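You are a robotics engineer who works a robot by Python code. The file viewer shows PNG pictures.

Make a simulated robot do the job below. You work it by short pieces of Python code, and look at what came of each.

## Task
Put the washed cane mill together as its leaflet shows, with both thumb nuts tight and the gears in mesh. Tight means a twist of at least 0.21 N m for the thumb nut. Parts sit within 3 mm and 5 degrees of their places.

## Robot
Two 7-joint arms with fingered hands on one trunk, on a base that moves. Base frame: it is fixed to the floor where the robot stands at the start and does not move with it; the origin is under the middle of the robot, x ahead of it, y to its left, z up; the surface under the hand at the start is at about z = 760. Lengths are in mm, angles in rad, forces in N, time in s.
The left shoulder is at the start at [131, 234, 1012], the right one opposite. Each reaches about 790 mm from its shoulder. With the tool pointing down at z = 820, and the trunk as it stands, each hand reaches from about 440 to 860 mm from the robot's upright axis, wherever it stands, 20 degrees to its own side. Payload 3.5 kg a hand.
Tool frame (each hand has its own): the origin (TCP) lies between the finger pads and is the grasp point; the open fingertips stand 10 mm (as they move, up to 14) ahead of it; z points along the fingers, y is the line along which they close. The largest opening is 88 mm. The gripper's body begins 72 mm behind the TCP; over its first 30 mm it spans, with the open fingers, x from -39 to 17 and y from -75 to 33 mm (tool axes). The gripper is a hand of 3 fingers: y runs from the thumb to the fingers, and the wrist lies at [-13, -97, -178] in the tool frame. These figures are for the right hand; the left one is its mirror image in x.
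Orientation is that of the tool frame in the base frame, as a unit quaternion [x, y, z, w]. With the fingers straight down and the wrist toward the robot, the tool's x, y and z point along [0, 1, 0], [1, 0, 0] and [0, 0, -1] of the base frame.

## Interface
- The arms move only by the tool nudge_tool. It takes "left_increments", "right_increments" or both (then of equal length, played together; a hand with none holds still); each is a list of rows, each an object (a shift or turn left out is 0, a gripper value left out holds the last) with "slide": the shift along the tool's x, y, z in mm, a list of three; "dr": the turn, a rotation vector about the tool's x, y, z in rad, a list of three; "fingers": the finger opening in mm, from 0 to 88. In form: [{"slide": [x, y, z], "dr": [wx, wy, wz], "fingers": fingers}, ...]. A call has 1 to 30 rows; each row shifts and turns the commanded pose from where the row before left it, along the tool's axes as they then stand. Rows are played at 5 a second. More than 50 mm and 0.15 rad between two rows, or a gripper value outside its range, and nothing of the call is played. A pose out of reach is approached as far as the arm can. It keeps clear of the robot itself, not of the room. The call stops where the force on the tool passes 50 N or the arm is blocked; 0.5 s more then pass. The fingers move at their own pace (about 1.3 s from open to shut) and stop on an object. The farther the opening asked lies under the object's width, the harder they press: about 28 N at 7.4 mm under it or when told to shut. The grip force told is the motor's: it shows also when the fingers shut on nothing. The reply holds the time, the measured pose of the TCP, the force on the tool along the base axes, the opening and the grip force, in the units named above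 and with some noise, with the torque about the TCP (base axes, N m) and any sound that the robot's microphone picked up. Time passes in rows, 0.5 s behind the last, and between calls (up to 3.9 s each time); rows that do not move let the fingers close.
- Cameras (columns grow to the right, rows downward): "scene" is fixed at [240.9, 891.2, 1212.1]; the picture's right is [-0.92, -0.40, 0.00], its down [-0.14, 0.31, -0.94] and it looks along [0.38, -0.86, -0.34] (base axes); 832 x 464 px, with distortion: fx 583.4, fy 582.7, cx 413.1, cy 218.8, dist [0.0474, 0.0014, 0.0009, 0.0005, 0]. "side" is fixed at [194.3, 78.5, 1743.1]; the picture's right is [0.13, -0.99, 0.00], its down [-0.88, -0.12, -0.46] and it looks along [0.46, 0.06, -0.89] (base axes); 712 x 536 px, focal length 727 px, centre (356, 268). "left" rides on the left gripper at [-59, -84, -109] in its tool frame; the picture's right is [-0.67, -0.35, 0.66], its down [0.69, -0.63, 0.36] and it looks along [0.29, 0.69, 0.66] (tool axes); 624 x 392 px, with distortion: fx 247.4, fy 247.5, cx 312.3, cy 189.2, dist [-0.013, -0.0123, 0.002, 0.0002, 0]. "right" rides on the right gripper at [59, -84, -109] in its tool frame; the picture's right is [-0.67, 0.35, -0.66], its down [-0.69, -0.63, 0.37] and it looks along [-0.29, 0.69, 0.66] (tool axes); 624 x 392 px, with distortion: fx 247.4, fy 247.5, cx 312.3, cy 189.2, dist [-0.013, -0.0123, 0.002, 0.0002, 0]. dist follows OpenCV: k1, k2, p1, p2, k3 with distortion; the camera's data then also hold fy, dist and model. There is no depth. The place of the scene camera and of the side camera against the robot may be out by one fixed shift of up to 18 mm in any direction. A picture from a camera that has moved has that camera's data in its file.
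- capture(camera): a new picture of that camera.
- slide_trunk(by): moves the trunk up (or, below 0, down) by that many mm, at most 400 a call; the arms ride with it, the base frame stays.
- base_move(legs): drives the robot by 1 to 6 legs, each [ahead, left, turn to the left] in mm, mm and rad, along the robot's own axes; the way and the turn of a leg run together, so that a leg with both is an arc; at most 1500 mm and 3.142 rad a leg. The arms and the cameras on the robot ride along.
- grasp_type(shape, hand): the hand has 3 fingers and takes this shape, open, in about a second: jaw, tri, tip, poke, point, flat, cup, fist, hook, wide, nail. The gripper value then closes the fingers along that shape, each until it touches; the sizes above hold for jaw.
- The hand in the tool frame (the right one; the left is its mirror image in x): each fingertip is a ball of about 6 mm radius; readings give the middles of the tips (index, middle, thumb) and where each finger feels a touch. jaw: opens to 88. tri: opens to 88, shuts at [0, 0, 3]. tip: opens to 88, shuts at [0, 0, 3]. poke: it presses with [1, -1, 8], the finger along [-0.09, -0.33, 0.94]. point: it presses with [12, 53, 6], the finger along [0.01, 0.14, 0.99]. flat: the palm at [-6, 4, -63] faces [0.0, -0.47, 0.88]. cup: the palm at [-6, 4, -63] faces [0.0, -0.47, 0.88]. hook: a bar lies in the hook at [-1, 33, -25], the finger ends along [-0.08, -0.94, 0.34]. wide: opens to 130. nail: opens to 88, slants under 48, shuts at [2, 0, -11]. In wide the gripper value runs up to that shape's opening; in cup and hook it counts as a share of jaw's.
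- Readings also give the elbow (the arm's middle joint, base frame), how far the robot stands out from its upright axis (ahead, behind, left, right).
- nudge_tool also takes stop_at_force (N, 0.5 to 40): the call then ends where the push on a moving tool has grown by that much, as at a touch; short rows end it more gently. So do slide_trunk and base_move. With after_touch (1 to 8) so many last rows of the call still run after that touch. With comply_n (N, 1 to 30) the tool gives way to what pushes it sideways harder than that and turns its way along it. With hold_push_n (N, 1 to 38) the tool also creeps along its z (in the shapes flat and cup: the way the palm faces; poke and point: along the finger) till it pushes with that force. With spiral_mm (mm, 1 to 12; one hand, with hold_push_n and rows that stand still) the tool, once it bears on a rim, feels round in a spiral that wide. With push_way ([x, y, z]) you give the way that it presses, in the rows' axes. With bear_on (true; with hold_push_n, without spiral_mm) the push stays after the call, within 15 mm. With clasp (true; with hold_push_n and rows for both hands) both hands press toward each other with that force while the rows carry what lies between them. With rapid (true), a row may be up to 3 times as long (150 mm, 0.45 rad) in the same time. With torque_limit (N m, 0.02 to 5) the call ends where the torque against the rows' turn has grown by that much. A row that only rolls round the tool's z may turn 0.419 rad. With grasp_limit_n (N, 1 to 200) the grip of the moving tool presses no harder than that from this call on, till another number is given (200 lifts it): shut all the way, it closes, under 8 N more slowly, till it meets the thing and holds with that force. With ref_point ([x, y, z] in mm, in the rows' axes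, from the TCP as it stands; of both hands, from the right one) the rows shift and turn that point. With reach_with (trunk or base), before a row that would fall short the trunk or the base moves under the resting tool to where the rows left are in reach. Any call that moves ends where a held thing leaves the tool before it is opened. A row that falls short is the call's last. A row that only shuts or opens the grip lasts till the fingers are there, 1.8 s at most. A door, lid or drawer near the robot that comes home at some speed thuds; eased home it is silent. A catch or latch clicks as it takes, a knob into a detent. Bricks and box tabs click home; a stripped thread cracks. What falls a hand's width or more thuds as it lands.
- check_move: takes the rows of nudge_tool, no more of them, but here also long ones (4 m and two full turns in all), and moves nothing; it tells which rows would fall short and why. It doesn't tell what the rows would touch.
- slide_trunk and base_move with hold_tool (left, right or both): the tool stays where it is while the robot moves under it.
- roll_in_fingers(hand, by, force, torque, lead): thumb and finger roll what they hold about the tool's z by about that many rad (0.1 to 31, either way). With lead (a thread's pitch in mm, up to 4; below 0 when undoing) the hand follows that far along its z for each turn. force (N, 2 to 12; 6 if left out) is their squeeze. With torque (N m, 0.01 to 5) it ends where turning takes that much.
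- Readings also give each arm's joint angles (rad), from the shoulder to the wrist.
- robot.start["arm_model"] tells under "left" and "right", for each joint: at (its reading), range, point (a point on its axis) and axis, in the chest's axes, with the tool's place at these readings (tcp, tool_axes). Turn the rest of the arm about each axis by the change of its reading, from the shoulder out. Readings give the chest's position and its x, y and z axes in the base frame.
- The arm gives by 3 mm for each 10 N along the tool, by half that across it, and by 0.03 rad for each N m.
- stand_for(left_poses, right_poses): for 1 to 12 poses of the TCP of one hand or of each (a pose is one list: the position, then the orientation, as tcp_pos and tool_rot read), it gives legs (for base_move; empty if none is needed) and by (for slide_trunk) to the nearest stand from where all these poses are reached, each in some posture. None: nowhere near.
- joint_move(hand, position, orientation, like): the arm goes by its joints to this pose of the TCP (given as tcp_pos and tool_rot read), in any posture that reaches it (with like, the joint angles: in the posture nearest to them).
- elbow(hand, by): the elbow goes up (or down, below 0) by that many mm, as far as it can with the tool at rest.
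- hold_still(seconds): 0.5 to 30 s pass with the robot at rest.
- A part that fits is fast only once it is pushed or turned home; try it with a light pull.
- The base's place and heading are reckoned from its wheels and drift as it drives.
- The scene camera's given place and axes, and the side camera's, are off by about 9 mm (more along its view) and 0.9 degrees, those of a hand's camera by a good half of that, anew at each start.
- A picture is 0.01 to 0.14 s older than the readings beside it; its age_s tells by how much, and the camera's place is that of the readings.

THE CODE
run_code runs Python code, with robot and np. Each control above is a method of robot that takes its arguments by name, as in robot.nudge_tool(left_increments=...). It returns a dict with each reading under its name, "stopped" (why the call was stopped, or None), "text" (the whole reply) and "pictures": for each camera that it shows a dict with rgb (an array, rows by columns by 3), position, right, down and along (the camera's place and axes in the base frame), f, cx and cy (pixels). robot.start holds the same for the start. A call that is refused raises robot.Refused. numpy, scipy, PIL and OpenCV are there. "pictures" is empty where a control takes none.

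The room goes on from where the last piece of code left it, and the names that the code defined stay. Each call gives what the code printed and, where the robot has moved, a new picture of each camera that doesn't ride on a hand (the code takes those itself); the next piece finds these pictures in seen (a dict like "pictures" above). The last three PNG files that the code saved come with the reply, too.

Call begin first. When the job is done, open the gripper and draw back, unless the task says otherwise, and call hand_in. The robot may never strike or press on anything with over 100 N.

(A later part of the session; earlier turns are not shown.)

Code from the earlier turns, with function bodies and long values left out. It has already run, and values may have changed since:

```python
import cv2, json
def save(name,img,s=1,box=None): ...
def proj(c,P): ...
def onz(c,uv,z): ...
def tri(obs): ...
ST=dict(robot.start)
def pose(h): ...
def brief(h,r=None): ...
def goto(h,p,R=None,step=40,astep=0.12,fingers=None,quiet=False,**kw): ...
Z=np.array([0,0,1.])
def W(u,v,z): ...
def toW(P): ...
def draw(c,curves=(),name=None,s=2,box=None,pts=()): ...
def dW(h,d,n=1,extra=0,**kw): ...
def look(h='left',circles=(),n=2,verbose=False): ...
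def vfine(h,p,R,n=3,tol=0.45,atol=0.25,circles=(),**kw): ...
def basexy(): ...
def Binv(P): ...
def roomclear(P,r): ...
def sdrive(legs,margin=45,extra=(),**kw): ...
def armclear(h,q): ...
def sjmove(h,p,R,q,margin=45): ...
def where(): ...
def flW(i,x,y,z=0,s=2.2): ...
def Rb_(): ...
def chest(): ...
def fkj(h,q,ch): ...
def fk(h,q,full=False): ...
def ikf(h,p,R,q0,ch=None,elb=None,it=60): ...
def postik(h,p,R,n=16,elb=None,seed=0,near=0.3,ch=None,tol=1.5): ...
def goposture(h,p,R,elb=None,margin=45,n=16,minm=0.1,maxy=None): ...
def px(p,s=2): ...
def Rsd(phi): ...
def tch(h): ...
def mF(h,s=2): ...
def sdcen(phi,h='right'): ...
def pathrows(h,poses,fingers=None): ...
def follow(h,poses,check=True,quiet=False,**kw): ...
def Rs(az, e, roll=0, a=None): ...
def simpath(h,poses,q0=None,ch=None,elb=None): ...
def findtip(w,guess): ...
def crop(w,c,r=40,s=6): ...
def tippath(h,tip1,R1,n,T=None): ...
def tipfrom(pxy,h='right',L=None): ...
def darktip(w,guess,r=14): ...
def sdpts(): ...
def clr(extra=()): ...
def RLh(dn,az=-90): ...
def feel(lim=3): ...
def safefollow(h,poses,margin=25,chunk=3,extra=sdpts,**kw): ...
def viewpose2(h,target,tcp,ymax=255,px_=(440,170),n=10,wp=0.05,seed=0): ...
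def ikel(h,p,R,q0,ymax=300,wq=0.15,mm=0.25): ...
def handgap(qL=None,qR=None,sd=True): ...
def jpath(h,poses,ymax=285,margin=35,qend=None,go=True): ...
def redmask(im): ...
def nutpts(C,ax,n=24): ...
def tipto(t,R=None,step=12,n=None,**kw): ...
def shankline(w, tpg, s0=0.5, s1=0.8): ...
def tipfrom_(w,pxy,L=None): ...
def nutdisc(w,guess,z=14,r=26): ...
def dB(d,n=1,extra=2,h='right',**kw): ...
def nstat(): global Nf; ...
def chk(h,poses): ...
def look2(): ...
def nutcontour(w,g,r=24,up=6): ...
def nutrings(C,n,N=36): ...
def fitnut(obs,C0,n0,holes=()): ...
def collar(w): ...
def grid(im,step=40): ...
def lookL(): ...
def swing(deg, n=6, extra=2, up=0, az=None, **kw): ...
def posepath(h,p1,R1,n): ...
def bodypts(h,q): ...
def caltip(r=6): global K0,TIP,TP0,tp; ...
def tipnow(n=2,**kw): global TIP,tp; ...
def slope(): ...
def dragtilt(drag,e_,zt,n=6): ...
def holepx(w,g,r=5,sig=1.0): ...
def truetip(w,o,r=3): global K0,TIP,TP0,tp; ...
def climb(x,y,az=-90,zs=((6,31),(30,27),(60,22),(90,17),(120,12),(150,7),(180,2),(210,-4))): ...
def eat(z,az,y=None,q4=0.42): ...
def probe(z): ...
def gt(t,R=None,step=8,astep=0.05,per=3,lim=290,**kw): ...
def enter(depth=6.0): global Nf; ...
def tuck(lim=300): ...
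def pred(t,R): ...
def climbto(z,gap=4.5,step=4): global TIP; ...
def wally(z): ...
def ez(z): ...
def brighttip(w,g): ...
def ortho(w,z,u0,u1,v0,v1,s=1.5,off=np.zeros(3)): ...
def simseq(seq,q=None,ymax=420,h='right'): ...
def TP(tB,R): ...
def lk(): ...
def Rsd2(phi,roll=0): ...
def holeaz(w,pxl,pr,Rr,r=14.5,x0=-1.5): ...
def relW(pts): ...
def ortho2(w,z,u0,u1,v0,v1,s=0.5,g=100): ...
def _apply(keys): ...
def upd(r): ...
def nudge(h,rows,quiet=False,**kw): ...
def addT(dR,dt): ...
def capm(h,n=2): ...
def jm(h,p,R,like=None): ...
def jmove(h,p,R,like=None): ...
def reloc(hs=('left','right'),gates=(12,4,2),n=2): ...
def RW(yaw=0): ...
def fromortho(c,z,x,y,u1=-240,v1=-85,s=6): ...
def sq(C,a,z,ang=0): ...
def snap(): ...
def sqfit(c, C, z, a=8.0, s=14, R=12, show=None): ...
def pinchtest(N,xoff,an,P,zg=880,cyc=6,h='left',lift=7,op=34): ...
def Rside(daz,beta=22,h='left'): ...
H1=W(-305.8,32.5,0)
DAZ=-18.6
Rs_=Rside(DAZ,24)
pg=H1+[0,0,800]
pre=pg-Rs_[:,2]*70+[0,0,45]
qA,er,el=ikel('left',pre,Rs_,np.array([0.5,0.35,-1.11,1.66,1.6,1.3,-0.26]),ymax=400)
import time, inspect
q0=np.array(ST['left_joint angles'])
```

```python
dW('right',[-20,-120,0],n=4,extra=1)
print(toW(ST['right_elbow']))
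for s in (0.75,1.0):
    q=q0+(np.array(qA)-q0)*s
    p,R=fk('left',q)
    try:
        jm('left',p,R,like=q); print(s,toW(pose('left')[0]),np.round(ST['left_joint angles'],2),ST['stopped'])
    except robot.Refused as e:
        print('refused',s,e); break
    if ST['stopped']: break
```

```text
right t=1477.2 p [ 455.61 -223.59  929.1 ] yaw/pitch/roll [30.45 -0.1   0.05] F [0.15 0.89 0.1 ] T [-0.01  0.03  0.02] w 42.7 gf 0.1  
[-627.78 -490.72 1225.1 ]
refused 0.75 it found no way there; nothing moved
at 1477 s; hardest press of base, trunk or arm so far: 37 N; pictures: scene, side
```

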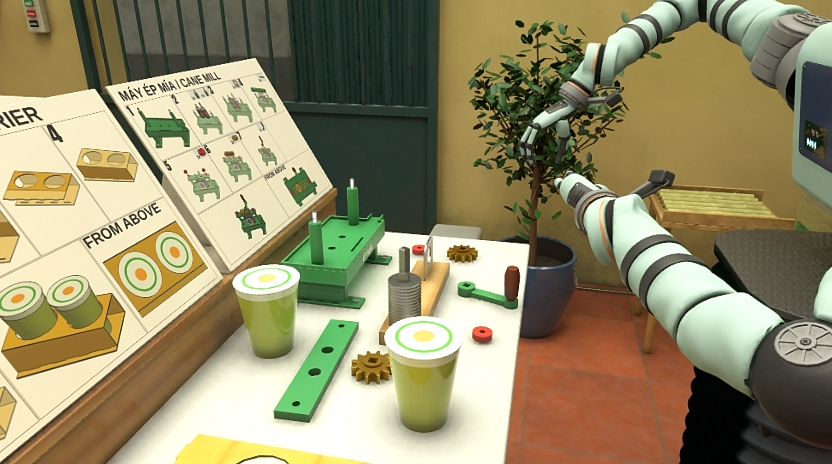

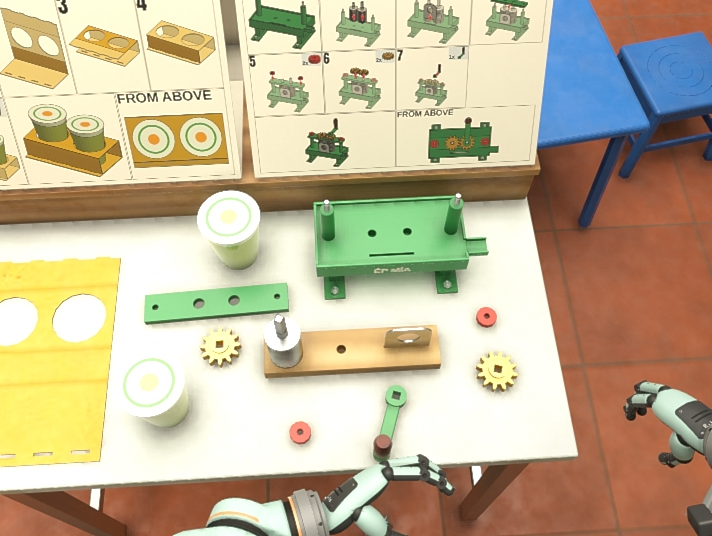

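```python
q1=np.array(ST['left_joint angles'])
poses=[fk('left',q1+(np.array(qA)-q1)*s) for s in np.linspace(0,1,22)[1:]]
for p,R in poses[::3]: print(toW(p))
print(chk('left',poses))
print([armclear('left',q1+(np.array(qA)-q1)*s) for s in (0,.25,.5,.75,1)])
for s in (0,.5,1): print(fk('left',q1+(np.array(qA)-q1)*s,full=True))
```

```text
[-419.92  -15.42  953.58]
[-410.87  -17.49  960.47]
[-397.19  -12.13  961.2 ]
[-381.48   -0.05  953.56]
[-366.87   17.59  936.25]
[-356.73   39.24  908.95]
[-354.34   63.02  872.48]
ok
[(np.float64(161.48405098861474), 'cup2'), (np.float64(151.97676605764033), 'table'), (np.float64(134.03583596957415), 'table'), (np.float64(121.32484077016059), 'table'), (np.float64(62.637721082072645), 'table')]
(array([326.46,  15.16, 950.38]), array([[ 0.37,  0.91, -0.16],
       [ 0.26, -0.27, -0.93],
       [-0.89,  0.31, -0.34]]), array([[ -29.75,  160.3 , 1118.11],
       [ -28.49,  227.53, 1121.35],
       [   5.37,  297.73, 1075.58],
       [ 108.04,  445.82,  962.43],
       [ 175.06,  377.64,  953.95],
       [ 271.47,  209.58,  969.58],
       [ 294.61,  159.88,  964.8 ]]))
(array([365.66,  38.13, 951.37]), array([[ 0.33,  0.89,  0.31],
       [ 0.  ,  0.32, -0.95],
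       [-0.94,  0.32,  0.11]]), array([[ -29.75,  160.3 , 1118.11],
       [ -32.21,  227.57, 1119.39],
       [  -8.59,  288.41, 1056.86],
       [  67.33,  412.35,  901.46],
       [ 130.29,  342.38,  882.71],
       [ 229.1 ,  175.14,  889.96],
       [ 272.06,  144.25,  905.05]]))
(array([371.99, 117.04, 843.98]), array([[-0.  ,  0.53,  0.85],
       [ 0.  ,  0.85, -0.53],
       [-1.  ,  0.  , -0.  ]]), array([[ -29.75,  160.3 , 1118.11],
       [ -36.23,  227.31, 1118.21],
       [ -26.79,  276.12, 1042.72],
       [  13.03,  369.64,  855.79],
       [  70.09,  296.91,  829.95],
       [ 169.84,  130.09,  831.36],
       [ 224.69,  134.59,  831.33]]))
at 1477 s; hardest press of base, trunk or arm so far: 37 N; pictures: scene, side
```

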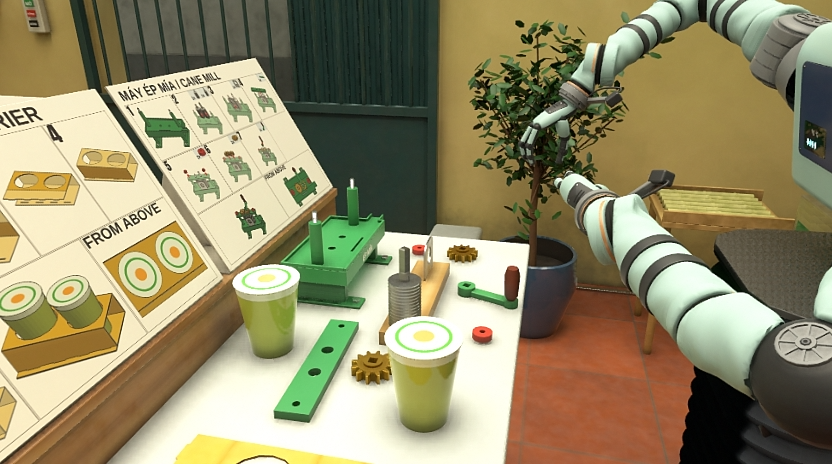

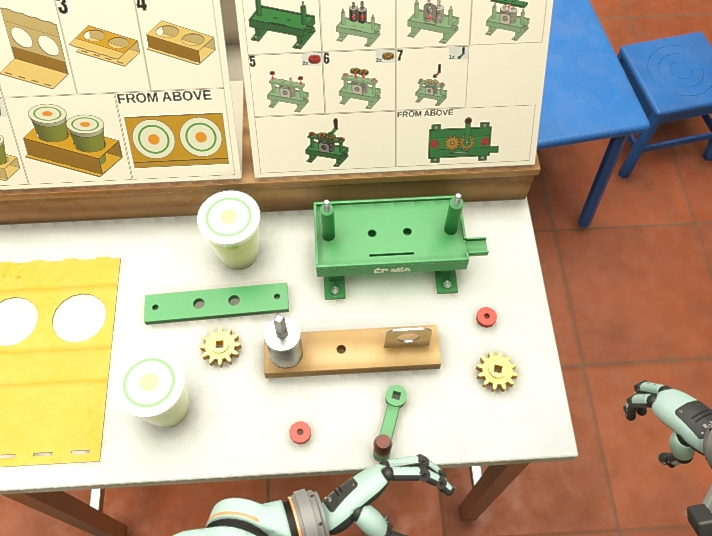

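```python
follow('left',poses[:11]); print(np.round(ST['left_joint angles'],2), toW(ST['left_elbow']), armclear('left',np.array(ST['left_joint angles'])))
if not ST['stopped']:
    follow('left',poses[11:]); print(np.round(ST['left_joint angles'],2), toW(ST['left_elbow']), armclear('left',np.array(ST['left_joint angles'])))
print(toW(pose('left')[0]))
c=capm('left'); save('L.png',c['rgb'],s=2)
```

```text
left t=1480.8 p [368.26  38.43 947.9 ] yaw/pitch/roll [ 21.45 -17.66 -96.7 ] F [-0.3  -0.08  0.2 ] T [-0.   -0.01 -0.02] w 50.6 gf 0.1  
[ 0.21  0.34 -0.6   2.05  1.22 -0.04  0.5 ] [-705.34  346.64  827.1 ] (np.float64(137.94416706201963), 'table')
left t=1484.7 p [371.43 118.37 843.8 ] yaw/pitch/roll [ 57.94   0.02 -90.26] F [-1.11 -0.24 -0.5 ] T [ 0.03  0.02 -0.01] w 50.6 gf 0.0  
[-0.21 -0.09 -0.46  1.98  1.72  0.26 -0.5 ] [-827.87  219.48  832.3 ] (np.float64(66.73575310589814), 'table')
[-358.8    80.44  843.8 ]
at 1485 s; hardest press of base, trunk or arm so far: 37 N; pictures: scene, side, L.png
```

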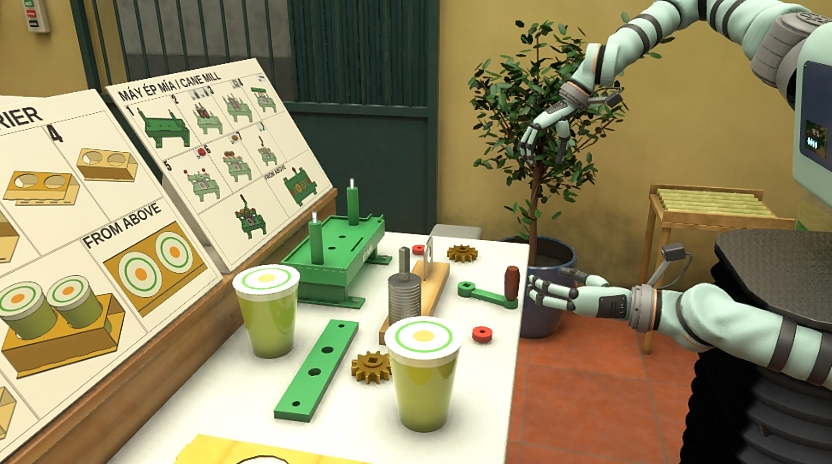

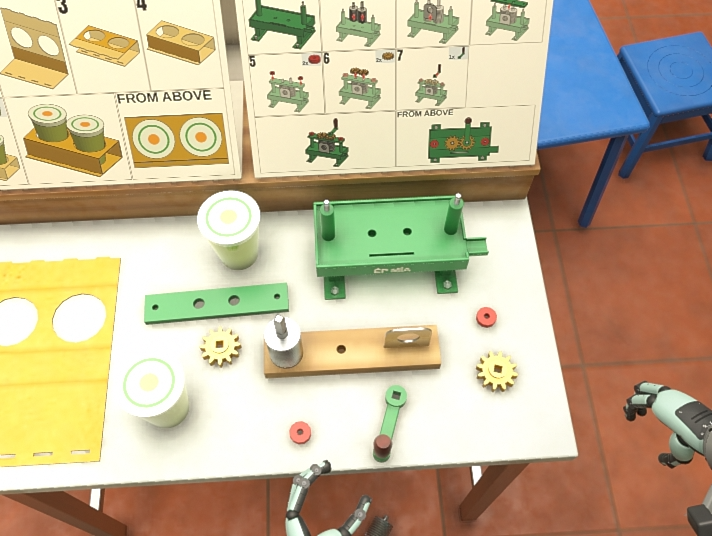

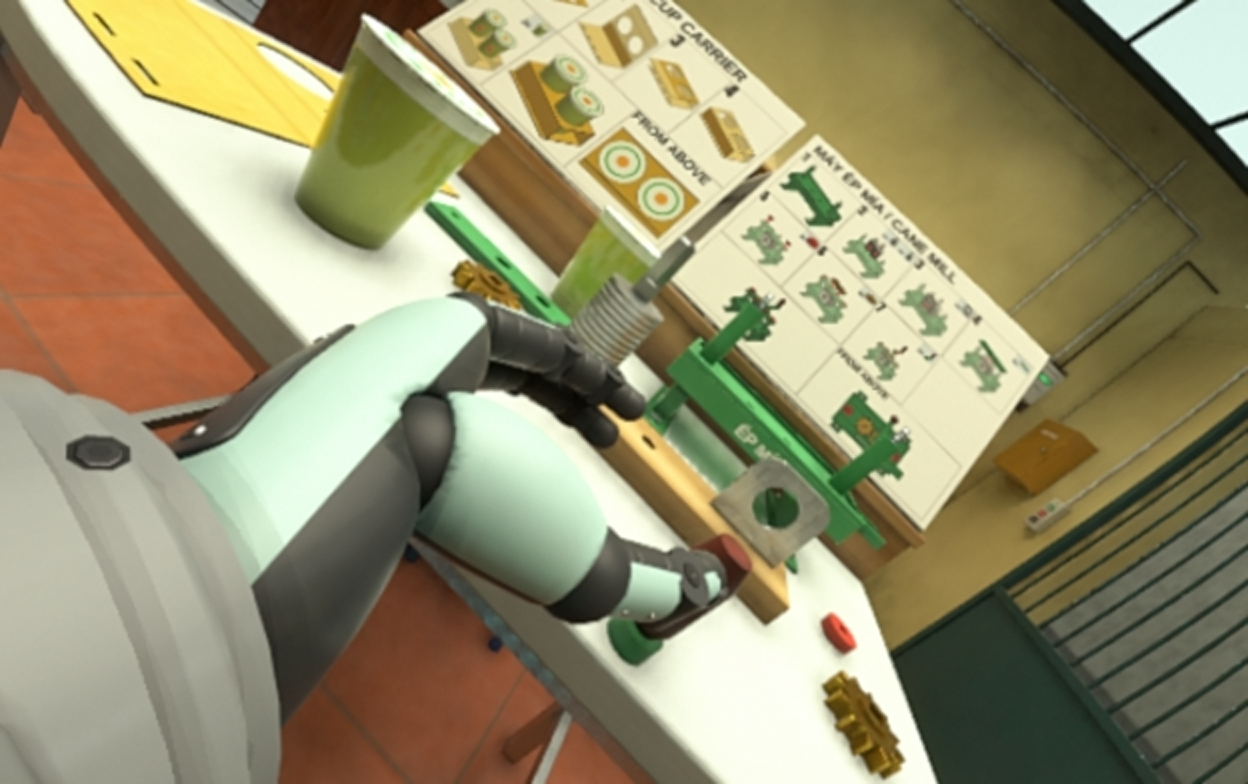

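```python
upd(robot.grasp_type(shape='tri',hand='left'))
nudge('left',[{'fingers':50},{},{}])
print(ST['left_fingertips'])
c=look('left',verbose=True)
print('vis',toW(c['tv'][0]),'read',toW(pose('left')[0]))
def ring(C,r,z,n=40):
    a=np.linspace(0,2*np.pi,n); return np.c_[C[0]+r*np.cos(a),C[1]+r*np.sin(a),np.full(n,z)]
curves=[ring(H1,9.5,826.4),ring(H1,11.5,803),ring(H1,12,761),ring(H1,12,772)]
uv=proj(c,np.array([[H1[0],H1[1],795]]))[0]; print(uv)
draw(c,curves,'L.png',s=8,box=(int(uv[0])-60,int(uv[1])-50,int(uv[0])+60,int(uv[1])+50))
```

```text
left t=1487.4 p [371.33 118.38 843.9 ] yaw/pitch/roll [ 57.94   0.02 -90.26] F [ 0.61  0.27 -0.1 ] T [-0.03 -0.01  0.  ] w 50.3 gf 0.0  
[[-7.5, 31.1, 4.0], [7.2, 30.9, 2.9], [0.7, -32.4, 3.2]]
loc 540 n 61 med 0.32 dpos [-0.57  0.52 -0.33] drot [ 0.08 -0.08  0.01]
vis [-360.56   81.66  844.76] read [-358.89   80.47  843.9 ]
[336.35 293.94]
at 1487 s; hardest press of base, trunk or arm so far: 37 N; pictures: scene, side, L.png
```

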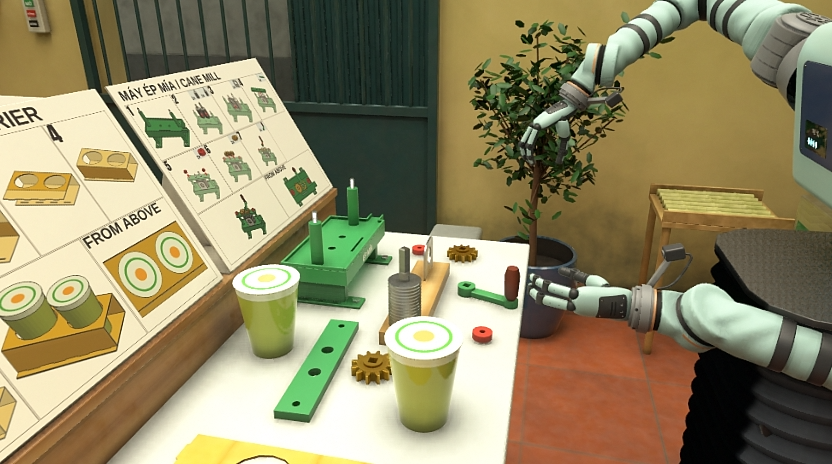

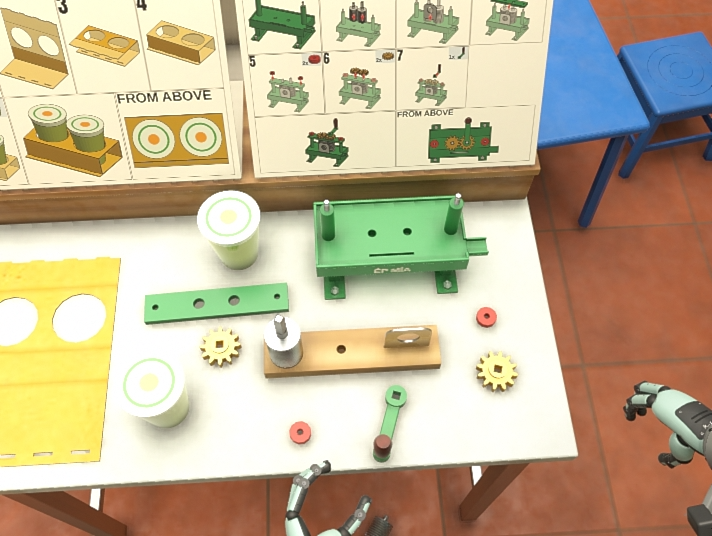

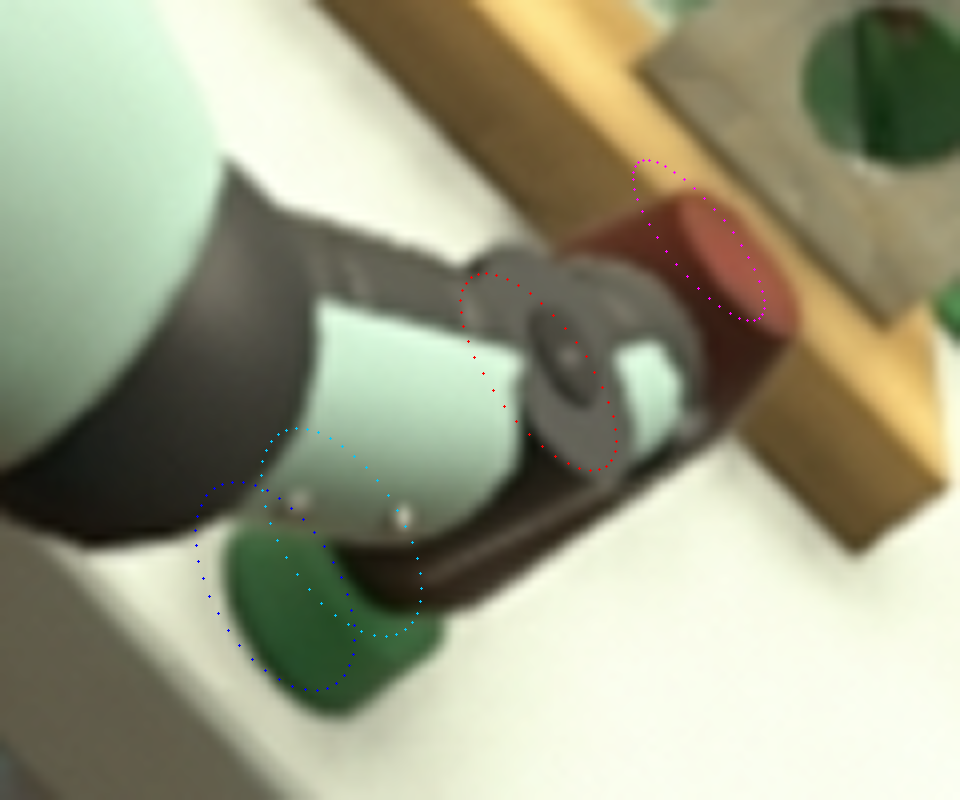

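```python
vs=[c]
zt=Rs_[:,2]; yt=Rs_[:,1]
goto('left',pg-45*zt+30*Z-12*yt,Rs_,step=15); c=look('left'); vs.append(c)
goto('left',pg-25*zt+15*Z-8*yt,Rs_,step=15); c=look('left'); vs.append(c)
ims=[]
for c in vs:
    uv=proj(c,np.array([[H1[0],H1[1],826]]))[0]; print(uv, toW(c['tv'][0]))
    x0,y0=int(uv[0])-30,int(uv[1])-30
    im=cv2.resize(c['rgb'][y0:y0+60,x0:x0+60],None,fx=10,fy=10,interpolation=cv2.INTER_CUBIC); ims.append(im); print(x0,y0)
save('L.png',np.hstack(ims))
```

```text
left t=1488.5 p [386.11  94.57 830.1 ] yaw/pitch/roll [ 57.58   0.14 -89.79] F [ 0.69 -0.24 -0.4 ] T [ 0.    0.01 -0.03] w 50.3 gf 0.0  
left t=1489.4 p [408.94  88.87 816.3 ] yaw/pitch/roll [ 57.68  -0.35 -90.07] F [ 0.48 -0.33  0.4 ] T [ 0.02  0.02 -0.01] w 50.3 gf 0.1  
[362.51 272.6 ] [-360.56   81.66  844.76]
332 242
[351.12 244.62] [-347.56   55.9   830.71]
321 214
[352.91 230.13] [-328.26   45.35  815.54]
322 200
at 1489 s; hardest press of base, trunk or arm so far: 37 N; pictures: scene, side, L.png
```

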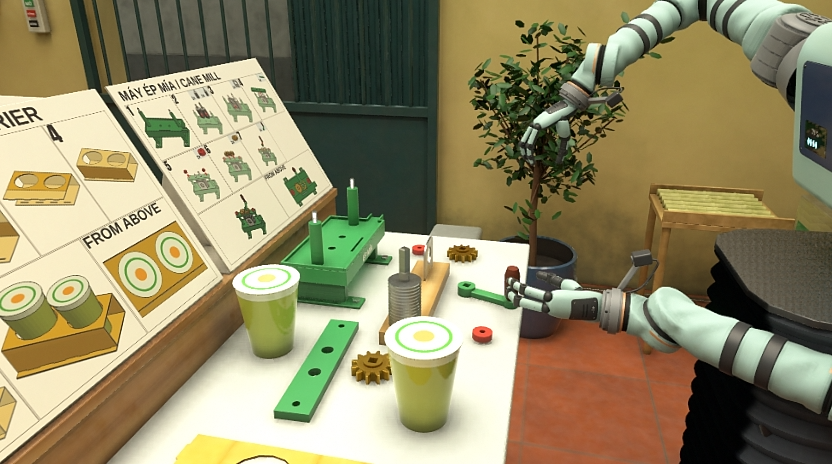

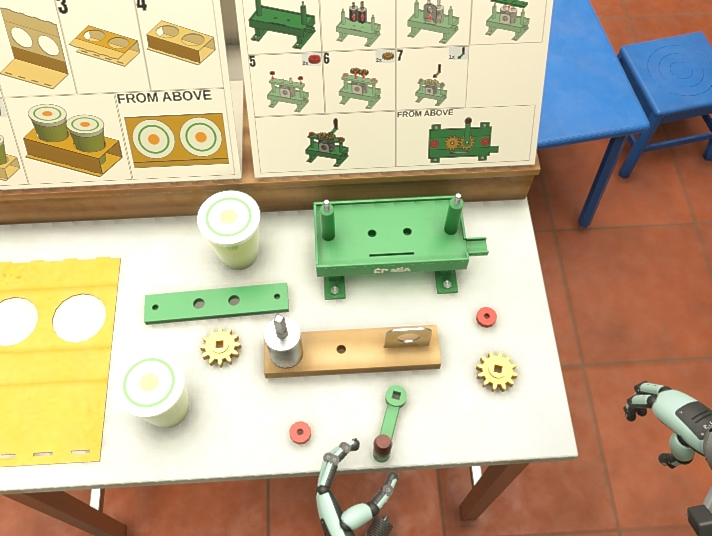

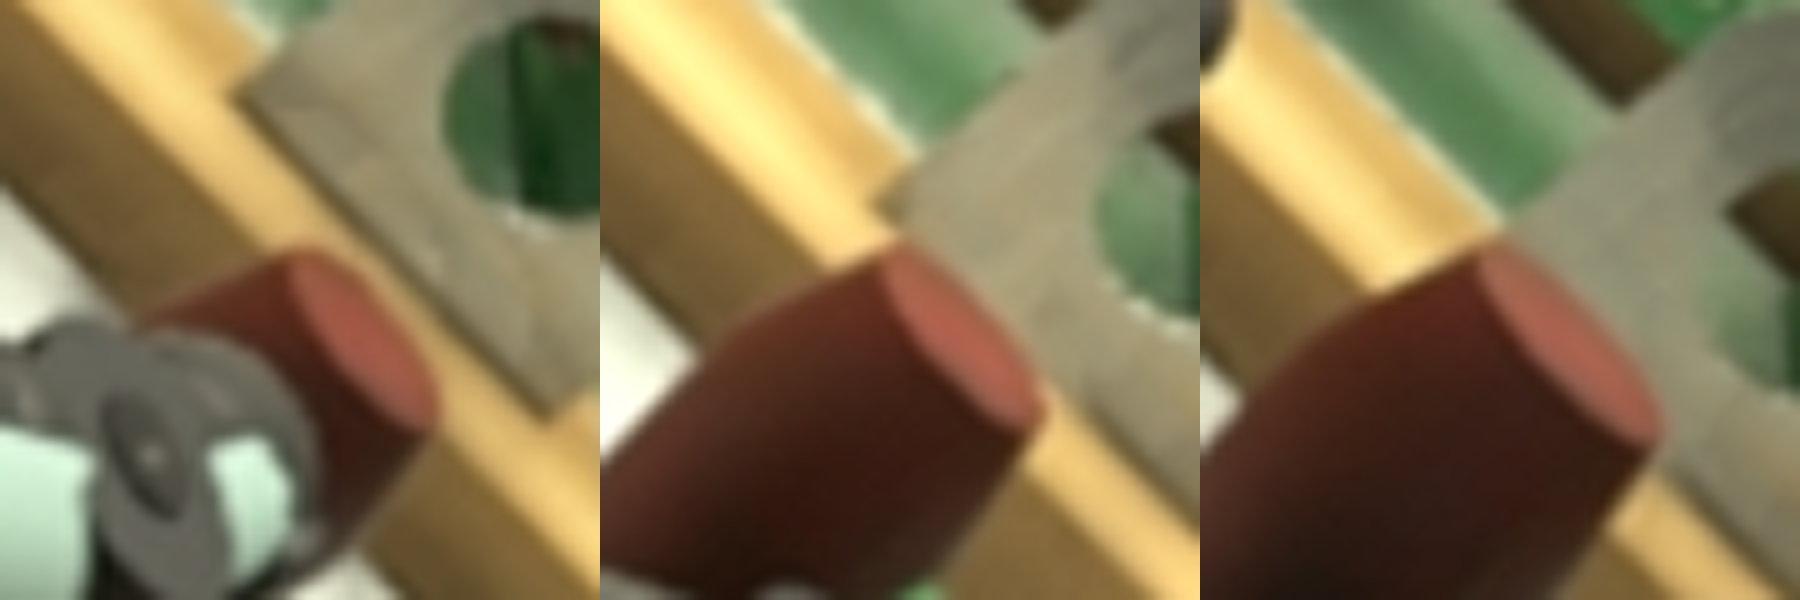

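```python
obs=[(vs[0],(332+36.2-0.5,242+34.0-0.5)),(vs[1],(321+36.2-0.5,214+33.7-0.5)),(vs[2],(322+37.0-0.5,200+34.5-0.5))]
print(tri(obs))
for c,uv in obs: print(toW(onz(c,uv,826.4)), toW(onz(c,uv,827.4)))
X=tri(obs)
try: print(toW(X[0]))
except Exception as e: print(toW(X))
```

```text
(array([434.41,  76.31, 826.88]), [0.2, 0.4, 0.4])
[-302.98   27.03  826.4 ] [-305.56   27.94  827.4 ]
[-301.89   27.34  826.4 ] [-304.82   28.03  827.4 ]
[-304.21   27.76  826.4 ] [-307.72   28.46  827.4 ]
[-304.4    27.75  826.88]
at 1489 s; hardest press of base, trunk or arm so far: 37 N; pictures: none, as the robot has not moved
```

```python
H1=X[0].copy(); H1[2]=0
pg=H1+802*Z+0.5*yt
c=vfine('left',pg-12*zt+4*Z,Rs_,n=2,stop_at_force=3)
c=vfine('left',pg,Rs_,n=3,stop_at_force=3)
print(ST['left_fingertips'], tch('left'))
save('L.png',c['rgb'],s=2)
```

```text
vis [-312.15   37.73  805.6 ] rot(u,v,z) [-84.57 -37.2   37.55] read [-313.32   35.13  806.4 ] F [-0.36, 0.72, -1.1]
vis [-304.51   28.7   802.33] rot(u,v,z) [-84.39 -36.78  37.27] read [-303.03   26.53  802.4 ] F [-0.07, 0.5, 0.6]
   tips [[-7.8, 29.7, 4.1], [7.2, 30.9, 2.9], [0.7, -32.4, 3.2]] touch None meanF [0.0, 0.01, 0.11] w 50.3 gf 0.0
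[[-7.8, 29.7, 4.1], [7.2, 30.9, 2.9], [0.7, -32.4, 3.2]] None
at 1493 s; hardest press of base, trunk or arm so far: 37 N; pictures: scene, side, L.png
```

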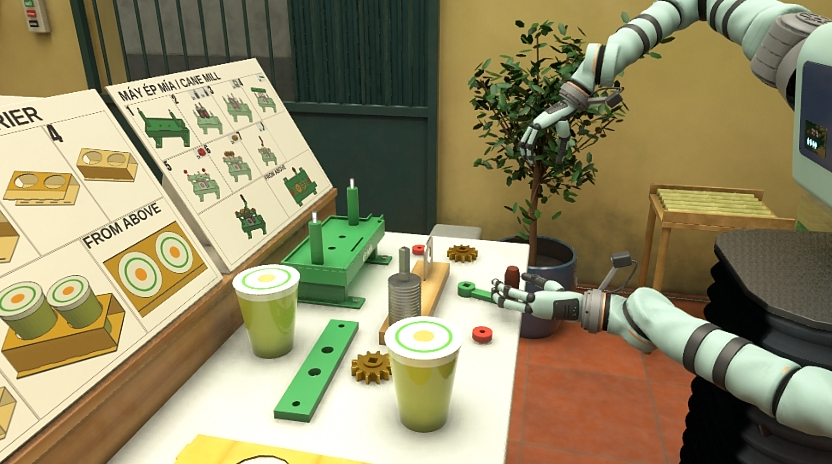

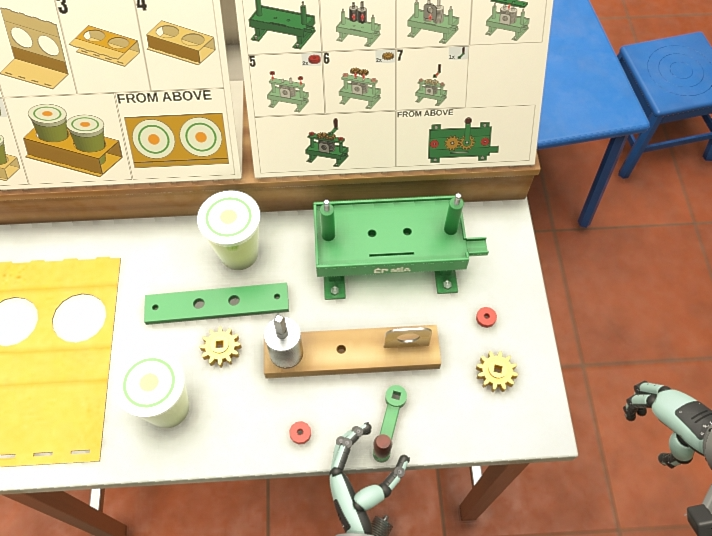

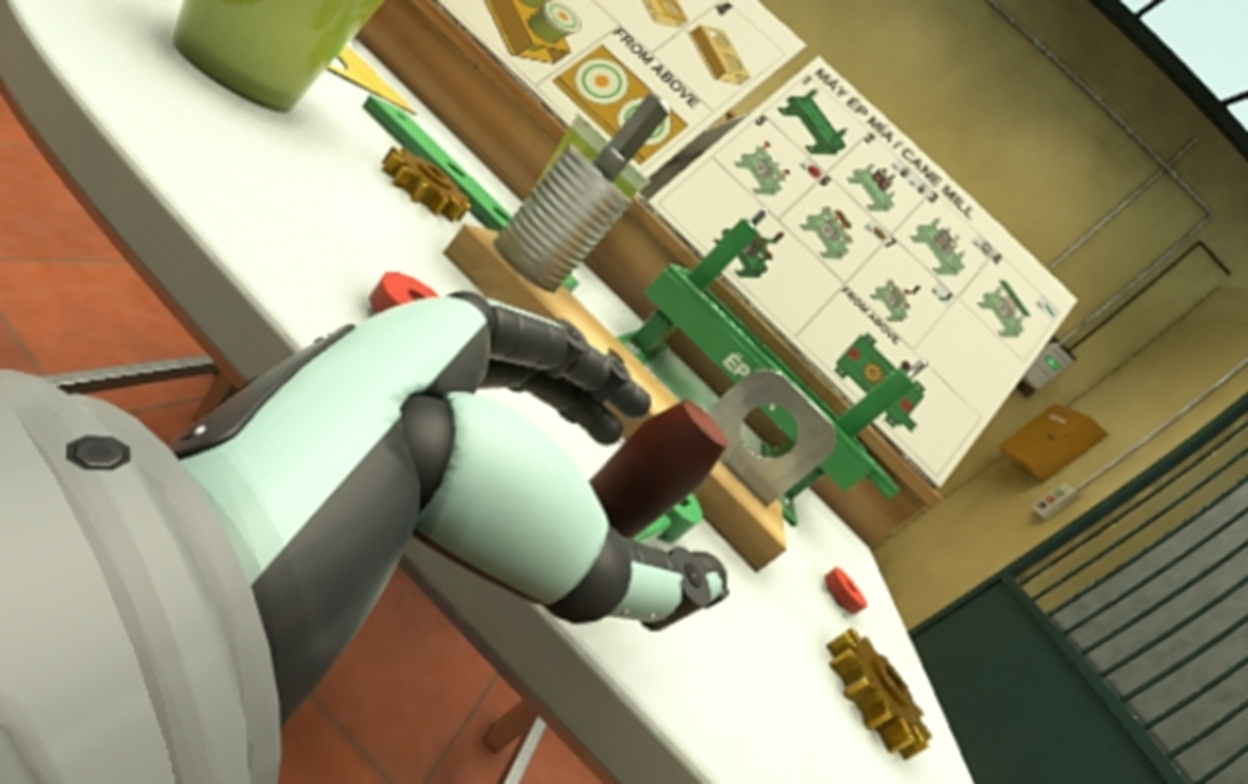

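```python
nudge('left',[{'fingers':28},{},{}],grasp_limit_n=12); tch('left')
nudge('left',[{'fingers':0},{},{},{}],grasp_limit_n=12); tch('left')
c=look('left'); print(toW(c['tv'][0])); save('L.png',c['rgb'],s=4,box=(240,140,440,340))
```

```text
left t=1495.0 p [435.96  75.05 802.5 ] yaw/pitch/roll [ 57.68   0.35 -89.93] F [0.21 0.19 0.  ] T [ 0.02 -0.02  0.02] w 28.3 gf 0.0  
   tips [[-6.8, 20.3, 3.3], [7.3, 18.6, 2.6], [-0.7, -20.4, 1.6]] touch None meanF [0.07, 0.04, 0.07] w 28.3 gf 0.0
left t=1496.6 p [436.05  74.84 802.7 ] yaw/pitch/roll [ 57.6    0.28 -89.9 ] F [ 0.65 -1.04  0.9 ] T [ 0.01  0.01 -0.01] w 19.3 gf 11.9  
   tips [[-7.3, 14.3, 3.1], [8.3, 14.3, 2.8], [-0.1, -15.7, 2.3]] touch [[-7.2, 12.0, 1.3], [8.0, 11.1, 2.4], [-0.1, -11.2, 0.6]] meanF [0.31, -0.08, 0.17] w 19.3 gf 11.9
[-304.18   28.16  802.65]
at 1497 s; hardest press of base, trunk or arm so far: 37 N; pictures: scene, side, L.png
```

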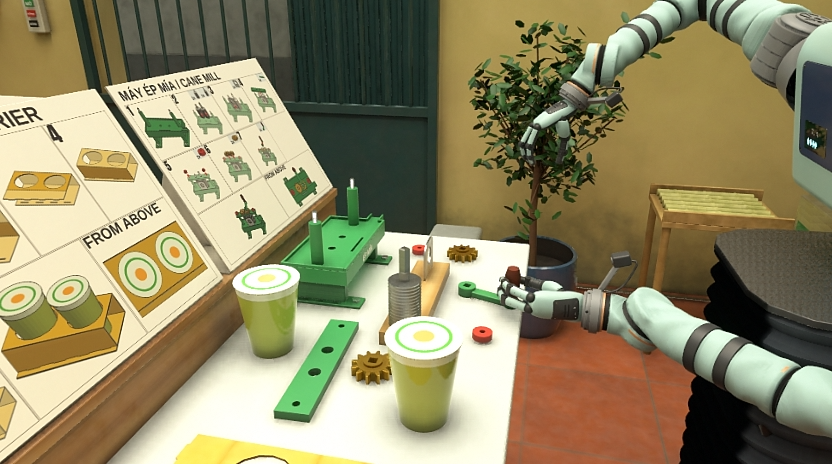

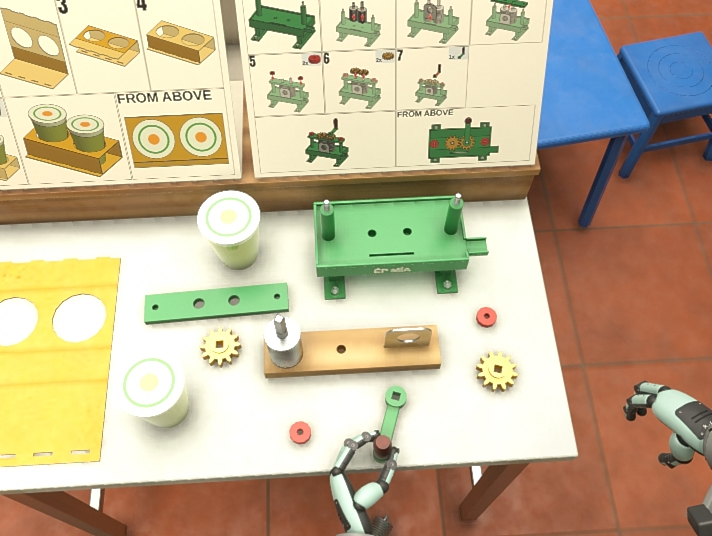

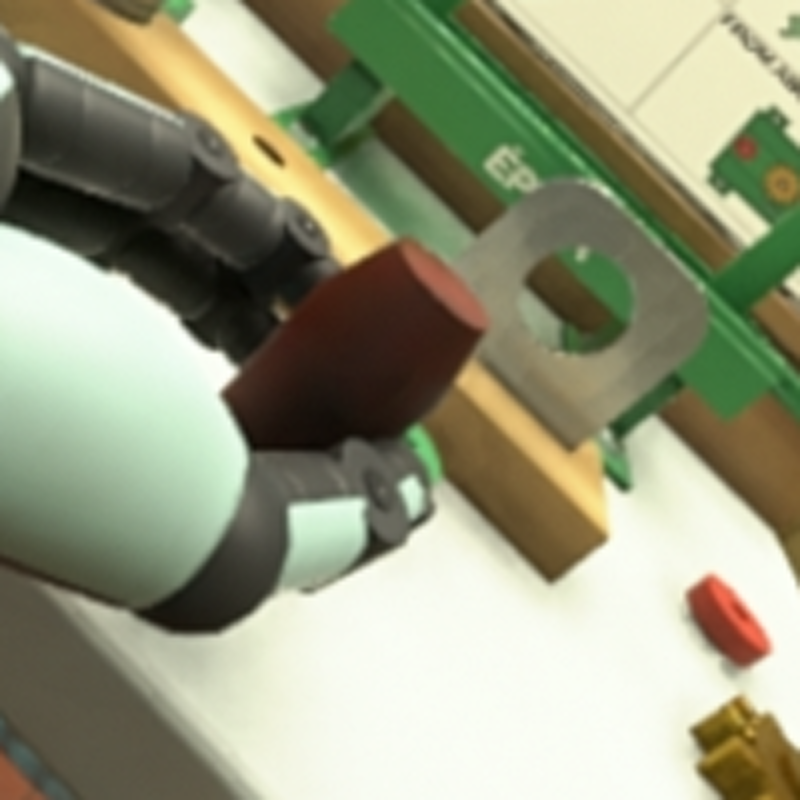

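```python
s0=robot.capture(camera='scene')['pictures']['scene']['rgb']
nudge('left',[{'fingers':0},{},{}],grasp_limit_n=17); tch('left')
dW('left',[0,0,8],n=4,extra=4); tch('left')
s1=robot.capture(camera='scene')['pictures']['scene']['rgb']
save('S.png',np.hstack([s0[245:325,440:560],s1[245:325,440:560]]),s=7)
c=look('left'); print(toW(c['tv'][0])); save('L.png',c['rgb'],s=4,box=(240,140,440,340))
```

```text
left t=1497.4 p [436.06  75.04 802.2 ] yaw/pitch/roll [ 57.6    0.43 -89.95] F [-0.89  0.15  0.2 ] T [ 0.    0.01 -0.04] w 16.0 gf 17.0  
   tips [[-7.7, 14.1, 2.7], [6.8, 14.2, 3.2], [-0.1, -15.7, 2.3]] touch [[-7.6, 10.8, 2.1], [7.0, 10.6, 2.4], [0.0, -10.9, 1.9]] meanF [0.14, -0.17, 0.26] w 16.0 gf 17.0
left t=1499.0 p [434.85  75.   810.9 ] yaw/pitch/roll [ 57.68   0.4  -89.77] F [-0.48  0.33 -1.9 ] T [-0.04  0.06  0.02] w 16.3 gf 17.5  
   tips [[-7.7, 14.1, 2.7], [6.8, 14.2, 3.2], [-0.1, -15.7, 2.3]] touch [[-8.5, 11.3, 1.4], [6.5, 10.1, 2.0], [0.0, -11.9, 2.2]] meanF [-0.1, 0.14, -1.61] w 16.3 gf 17.5
[-304.1    29.08  810.94]
at 1499 s; hardest press of base, trunk or arm so far: 37 N; pictures: scene, side, S.png, L.png
```

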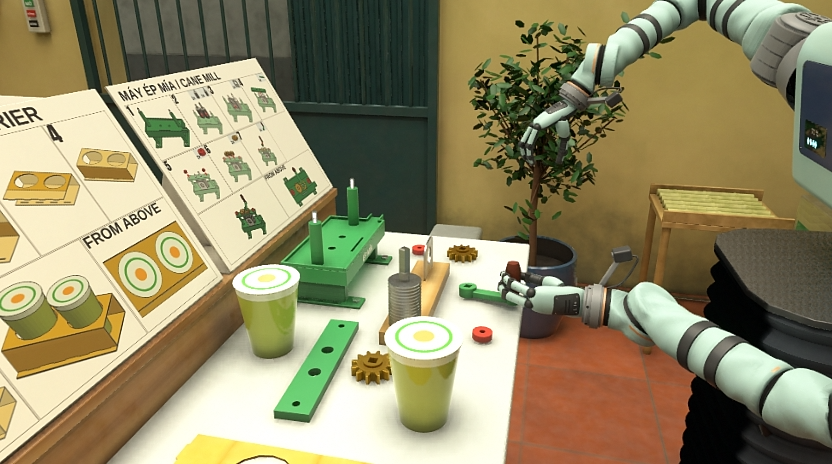

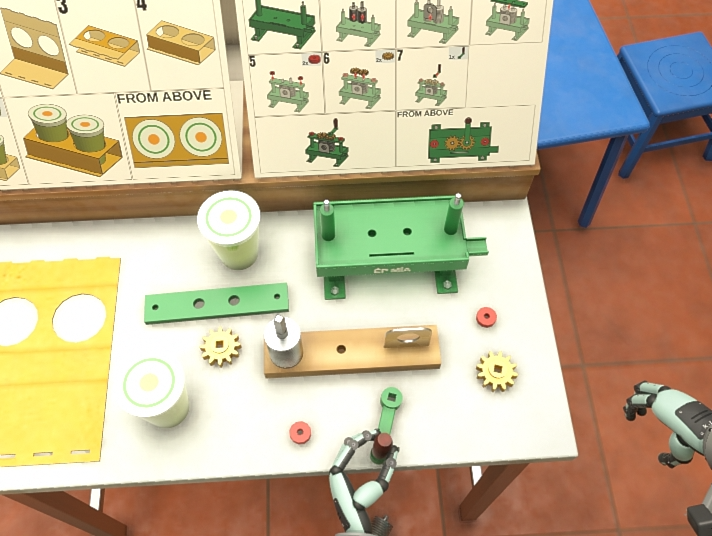

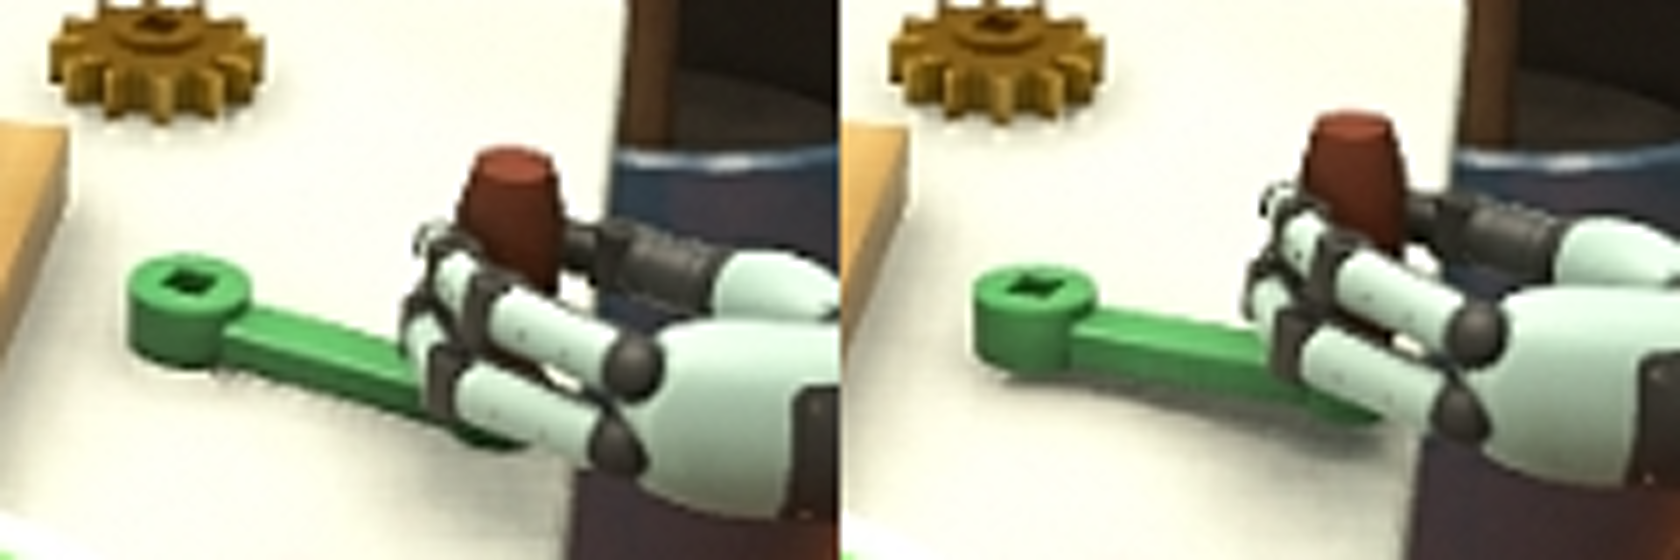

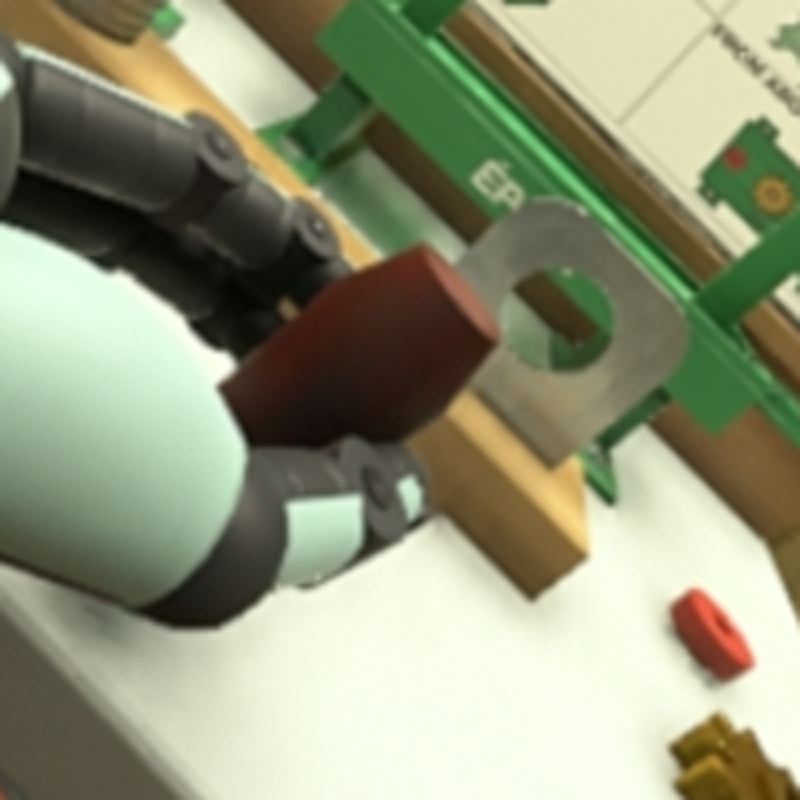

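```python
dW('left',[0,0,-7.5],n=4,extra=3); tch('left')
nudge('left',[{'fingers':26},{},{},{'fingers':38},{},{}]); tch('left')
c=look('left'); print(toW(c['tv'][0])); 
uv=proj(c,np.array([[H1[0],H1[1],826.9]]))[0]; print(uv)
draw(c,[ring(H1,8.5,826.9),ring(H1,11.3,809),ring(H1,10.7,795),ring(H1,10,784)],'L.png',s=8,box=(int(uv[0])-80,int(uv[1])-30,int(uv[0])+40,int(uv[1])+80))
```

```text
left t=1500.5 p [434.52  76.32 803.2 ] yaw/pitch/roll [ 57.52   0.35 -89.93] F [ 0.4   0.08 -1.4 ] T [ 0.01 -0.01  0.01] w 16.4 gf 17.0  
   tips [[-7.7, 14.1, 2.7], [6.8, 14.2, 3.2], [-0.1, -15.7, 2.3]] touch [[-8.6, 10.5, 2.5], [7.2, 10.1, 2.3], [0.1, -10.4, 1.3]] meanF [-0.32, -0.0, -1.12] w 16.4 gf 17.0
left t=1503.1 p [434.52  76.32 803.4 ] yaw/pitch/roll [ 57.52   0.35 -89.93] F [-0.63 -0.57  0.4 ] T [ 0.05 -0.03 -0.01] w 36.0 gf 0.1  
   tips [[-7.5, 25.0, 2.8], [6.4, 25.3, 3.4], [0.5, -24.8, 2.8]] touch None meanF [-0.17, 0.07, -0.22] w 36.0 gf 0.1
[-303.53   29.5   803.14]
[352.23 214.26]
at 1503 s; hardest press of base, trunk or arm so far: 37 N; pictures: scene, side, L.png
```

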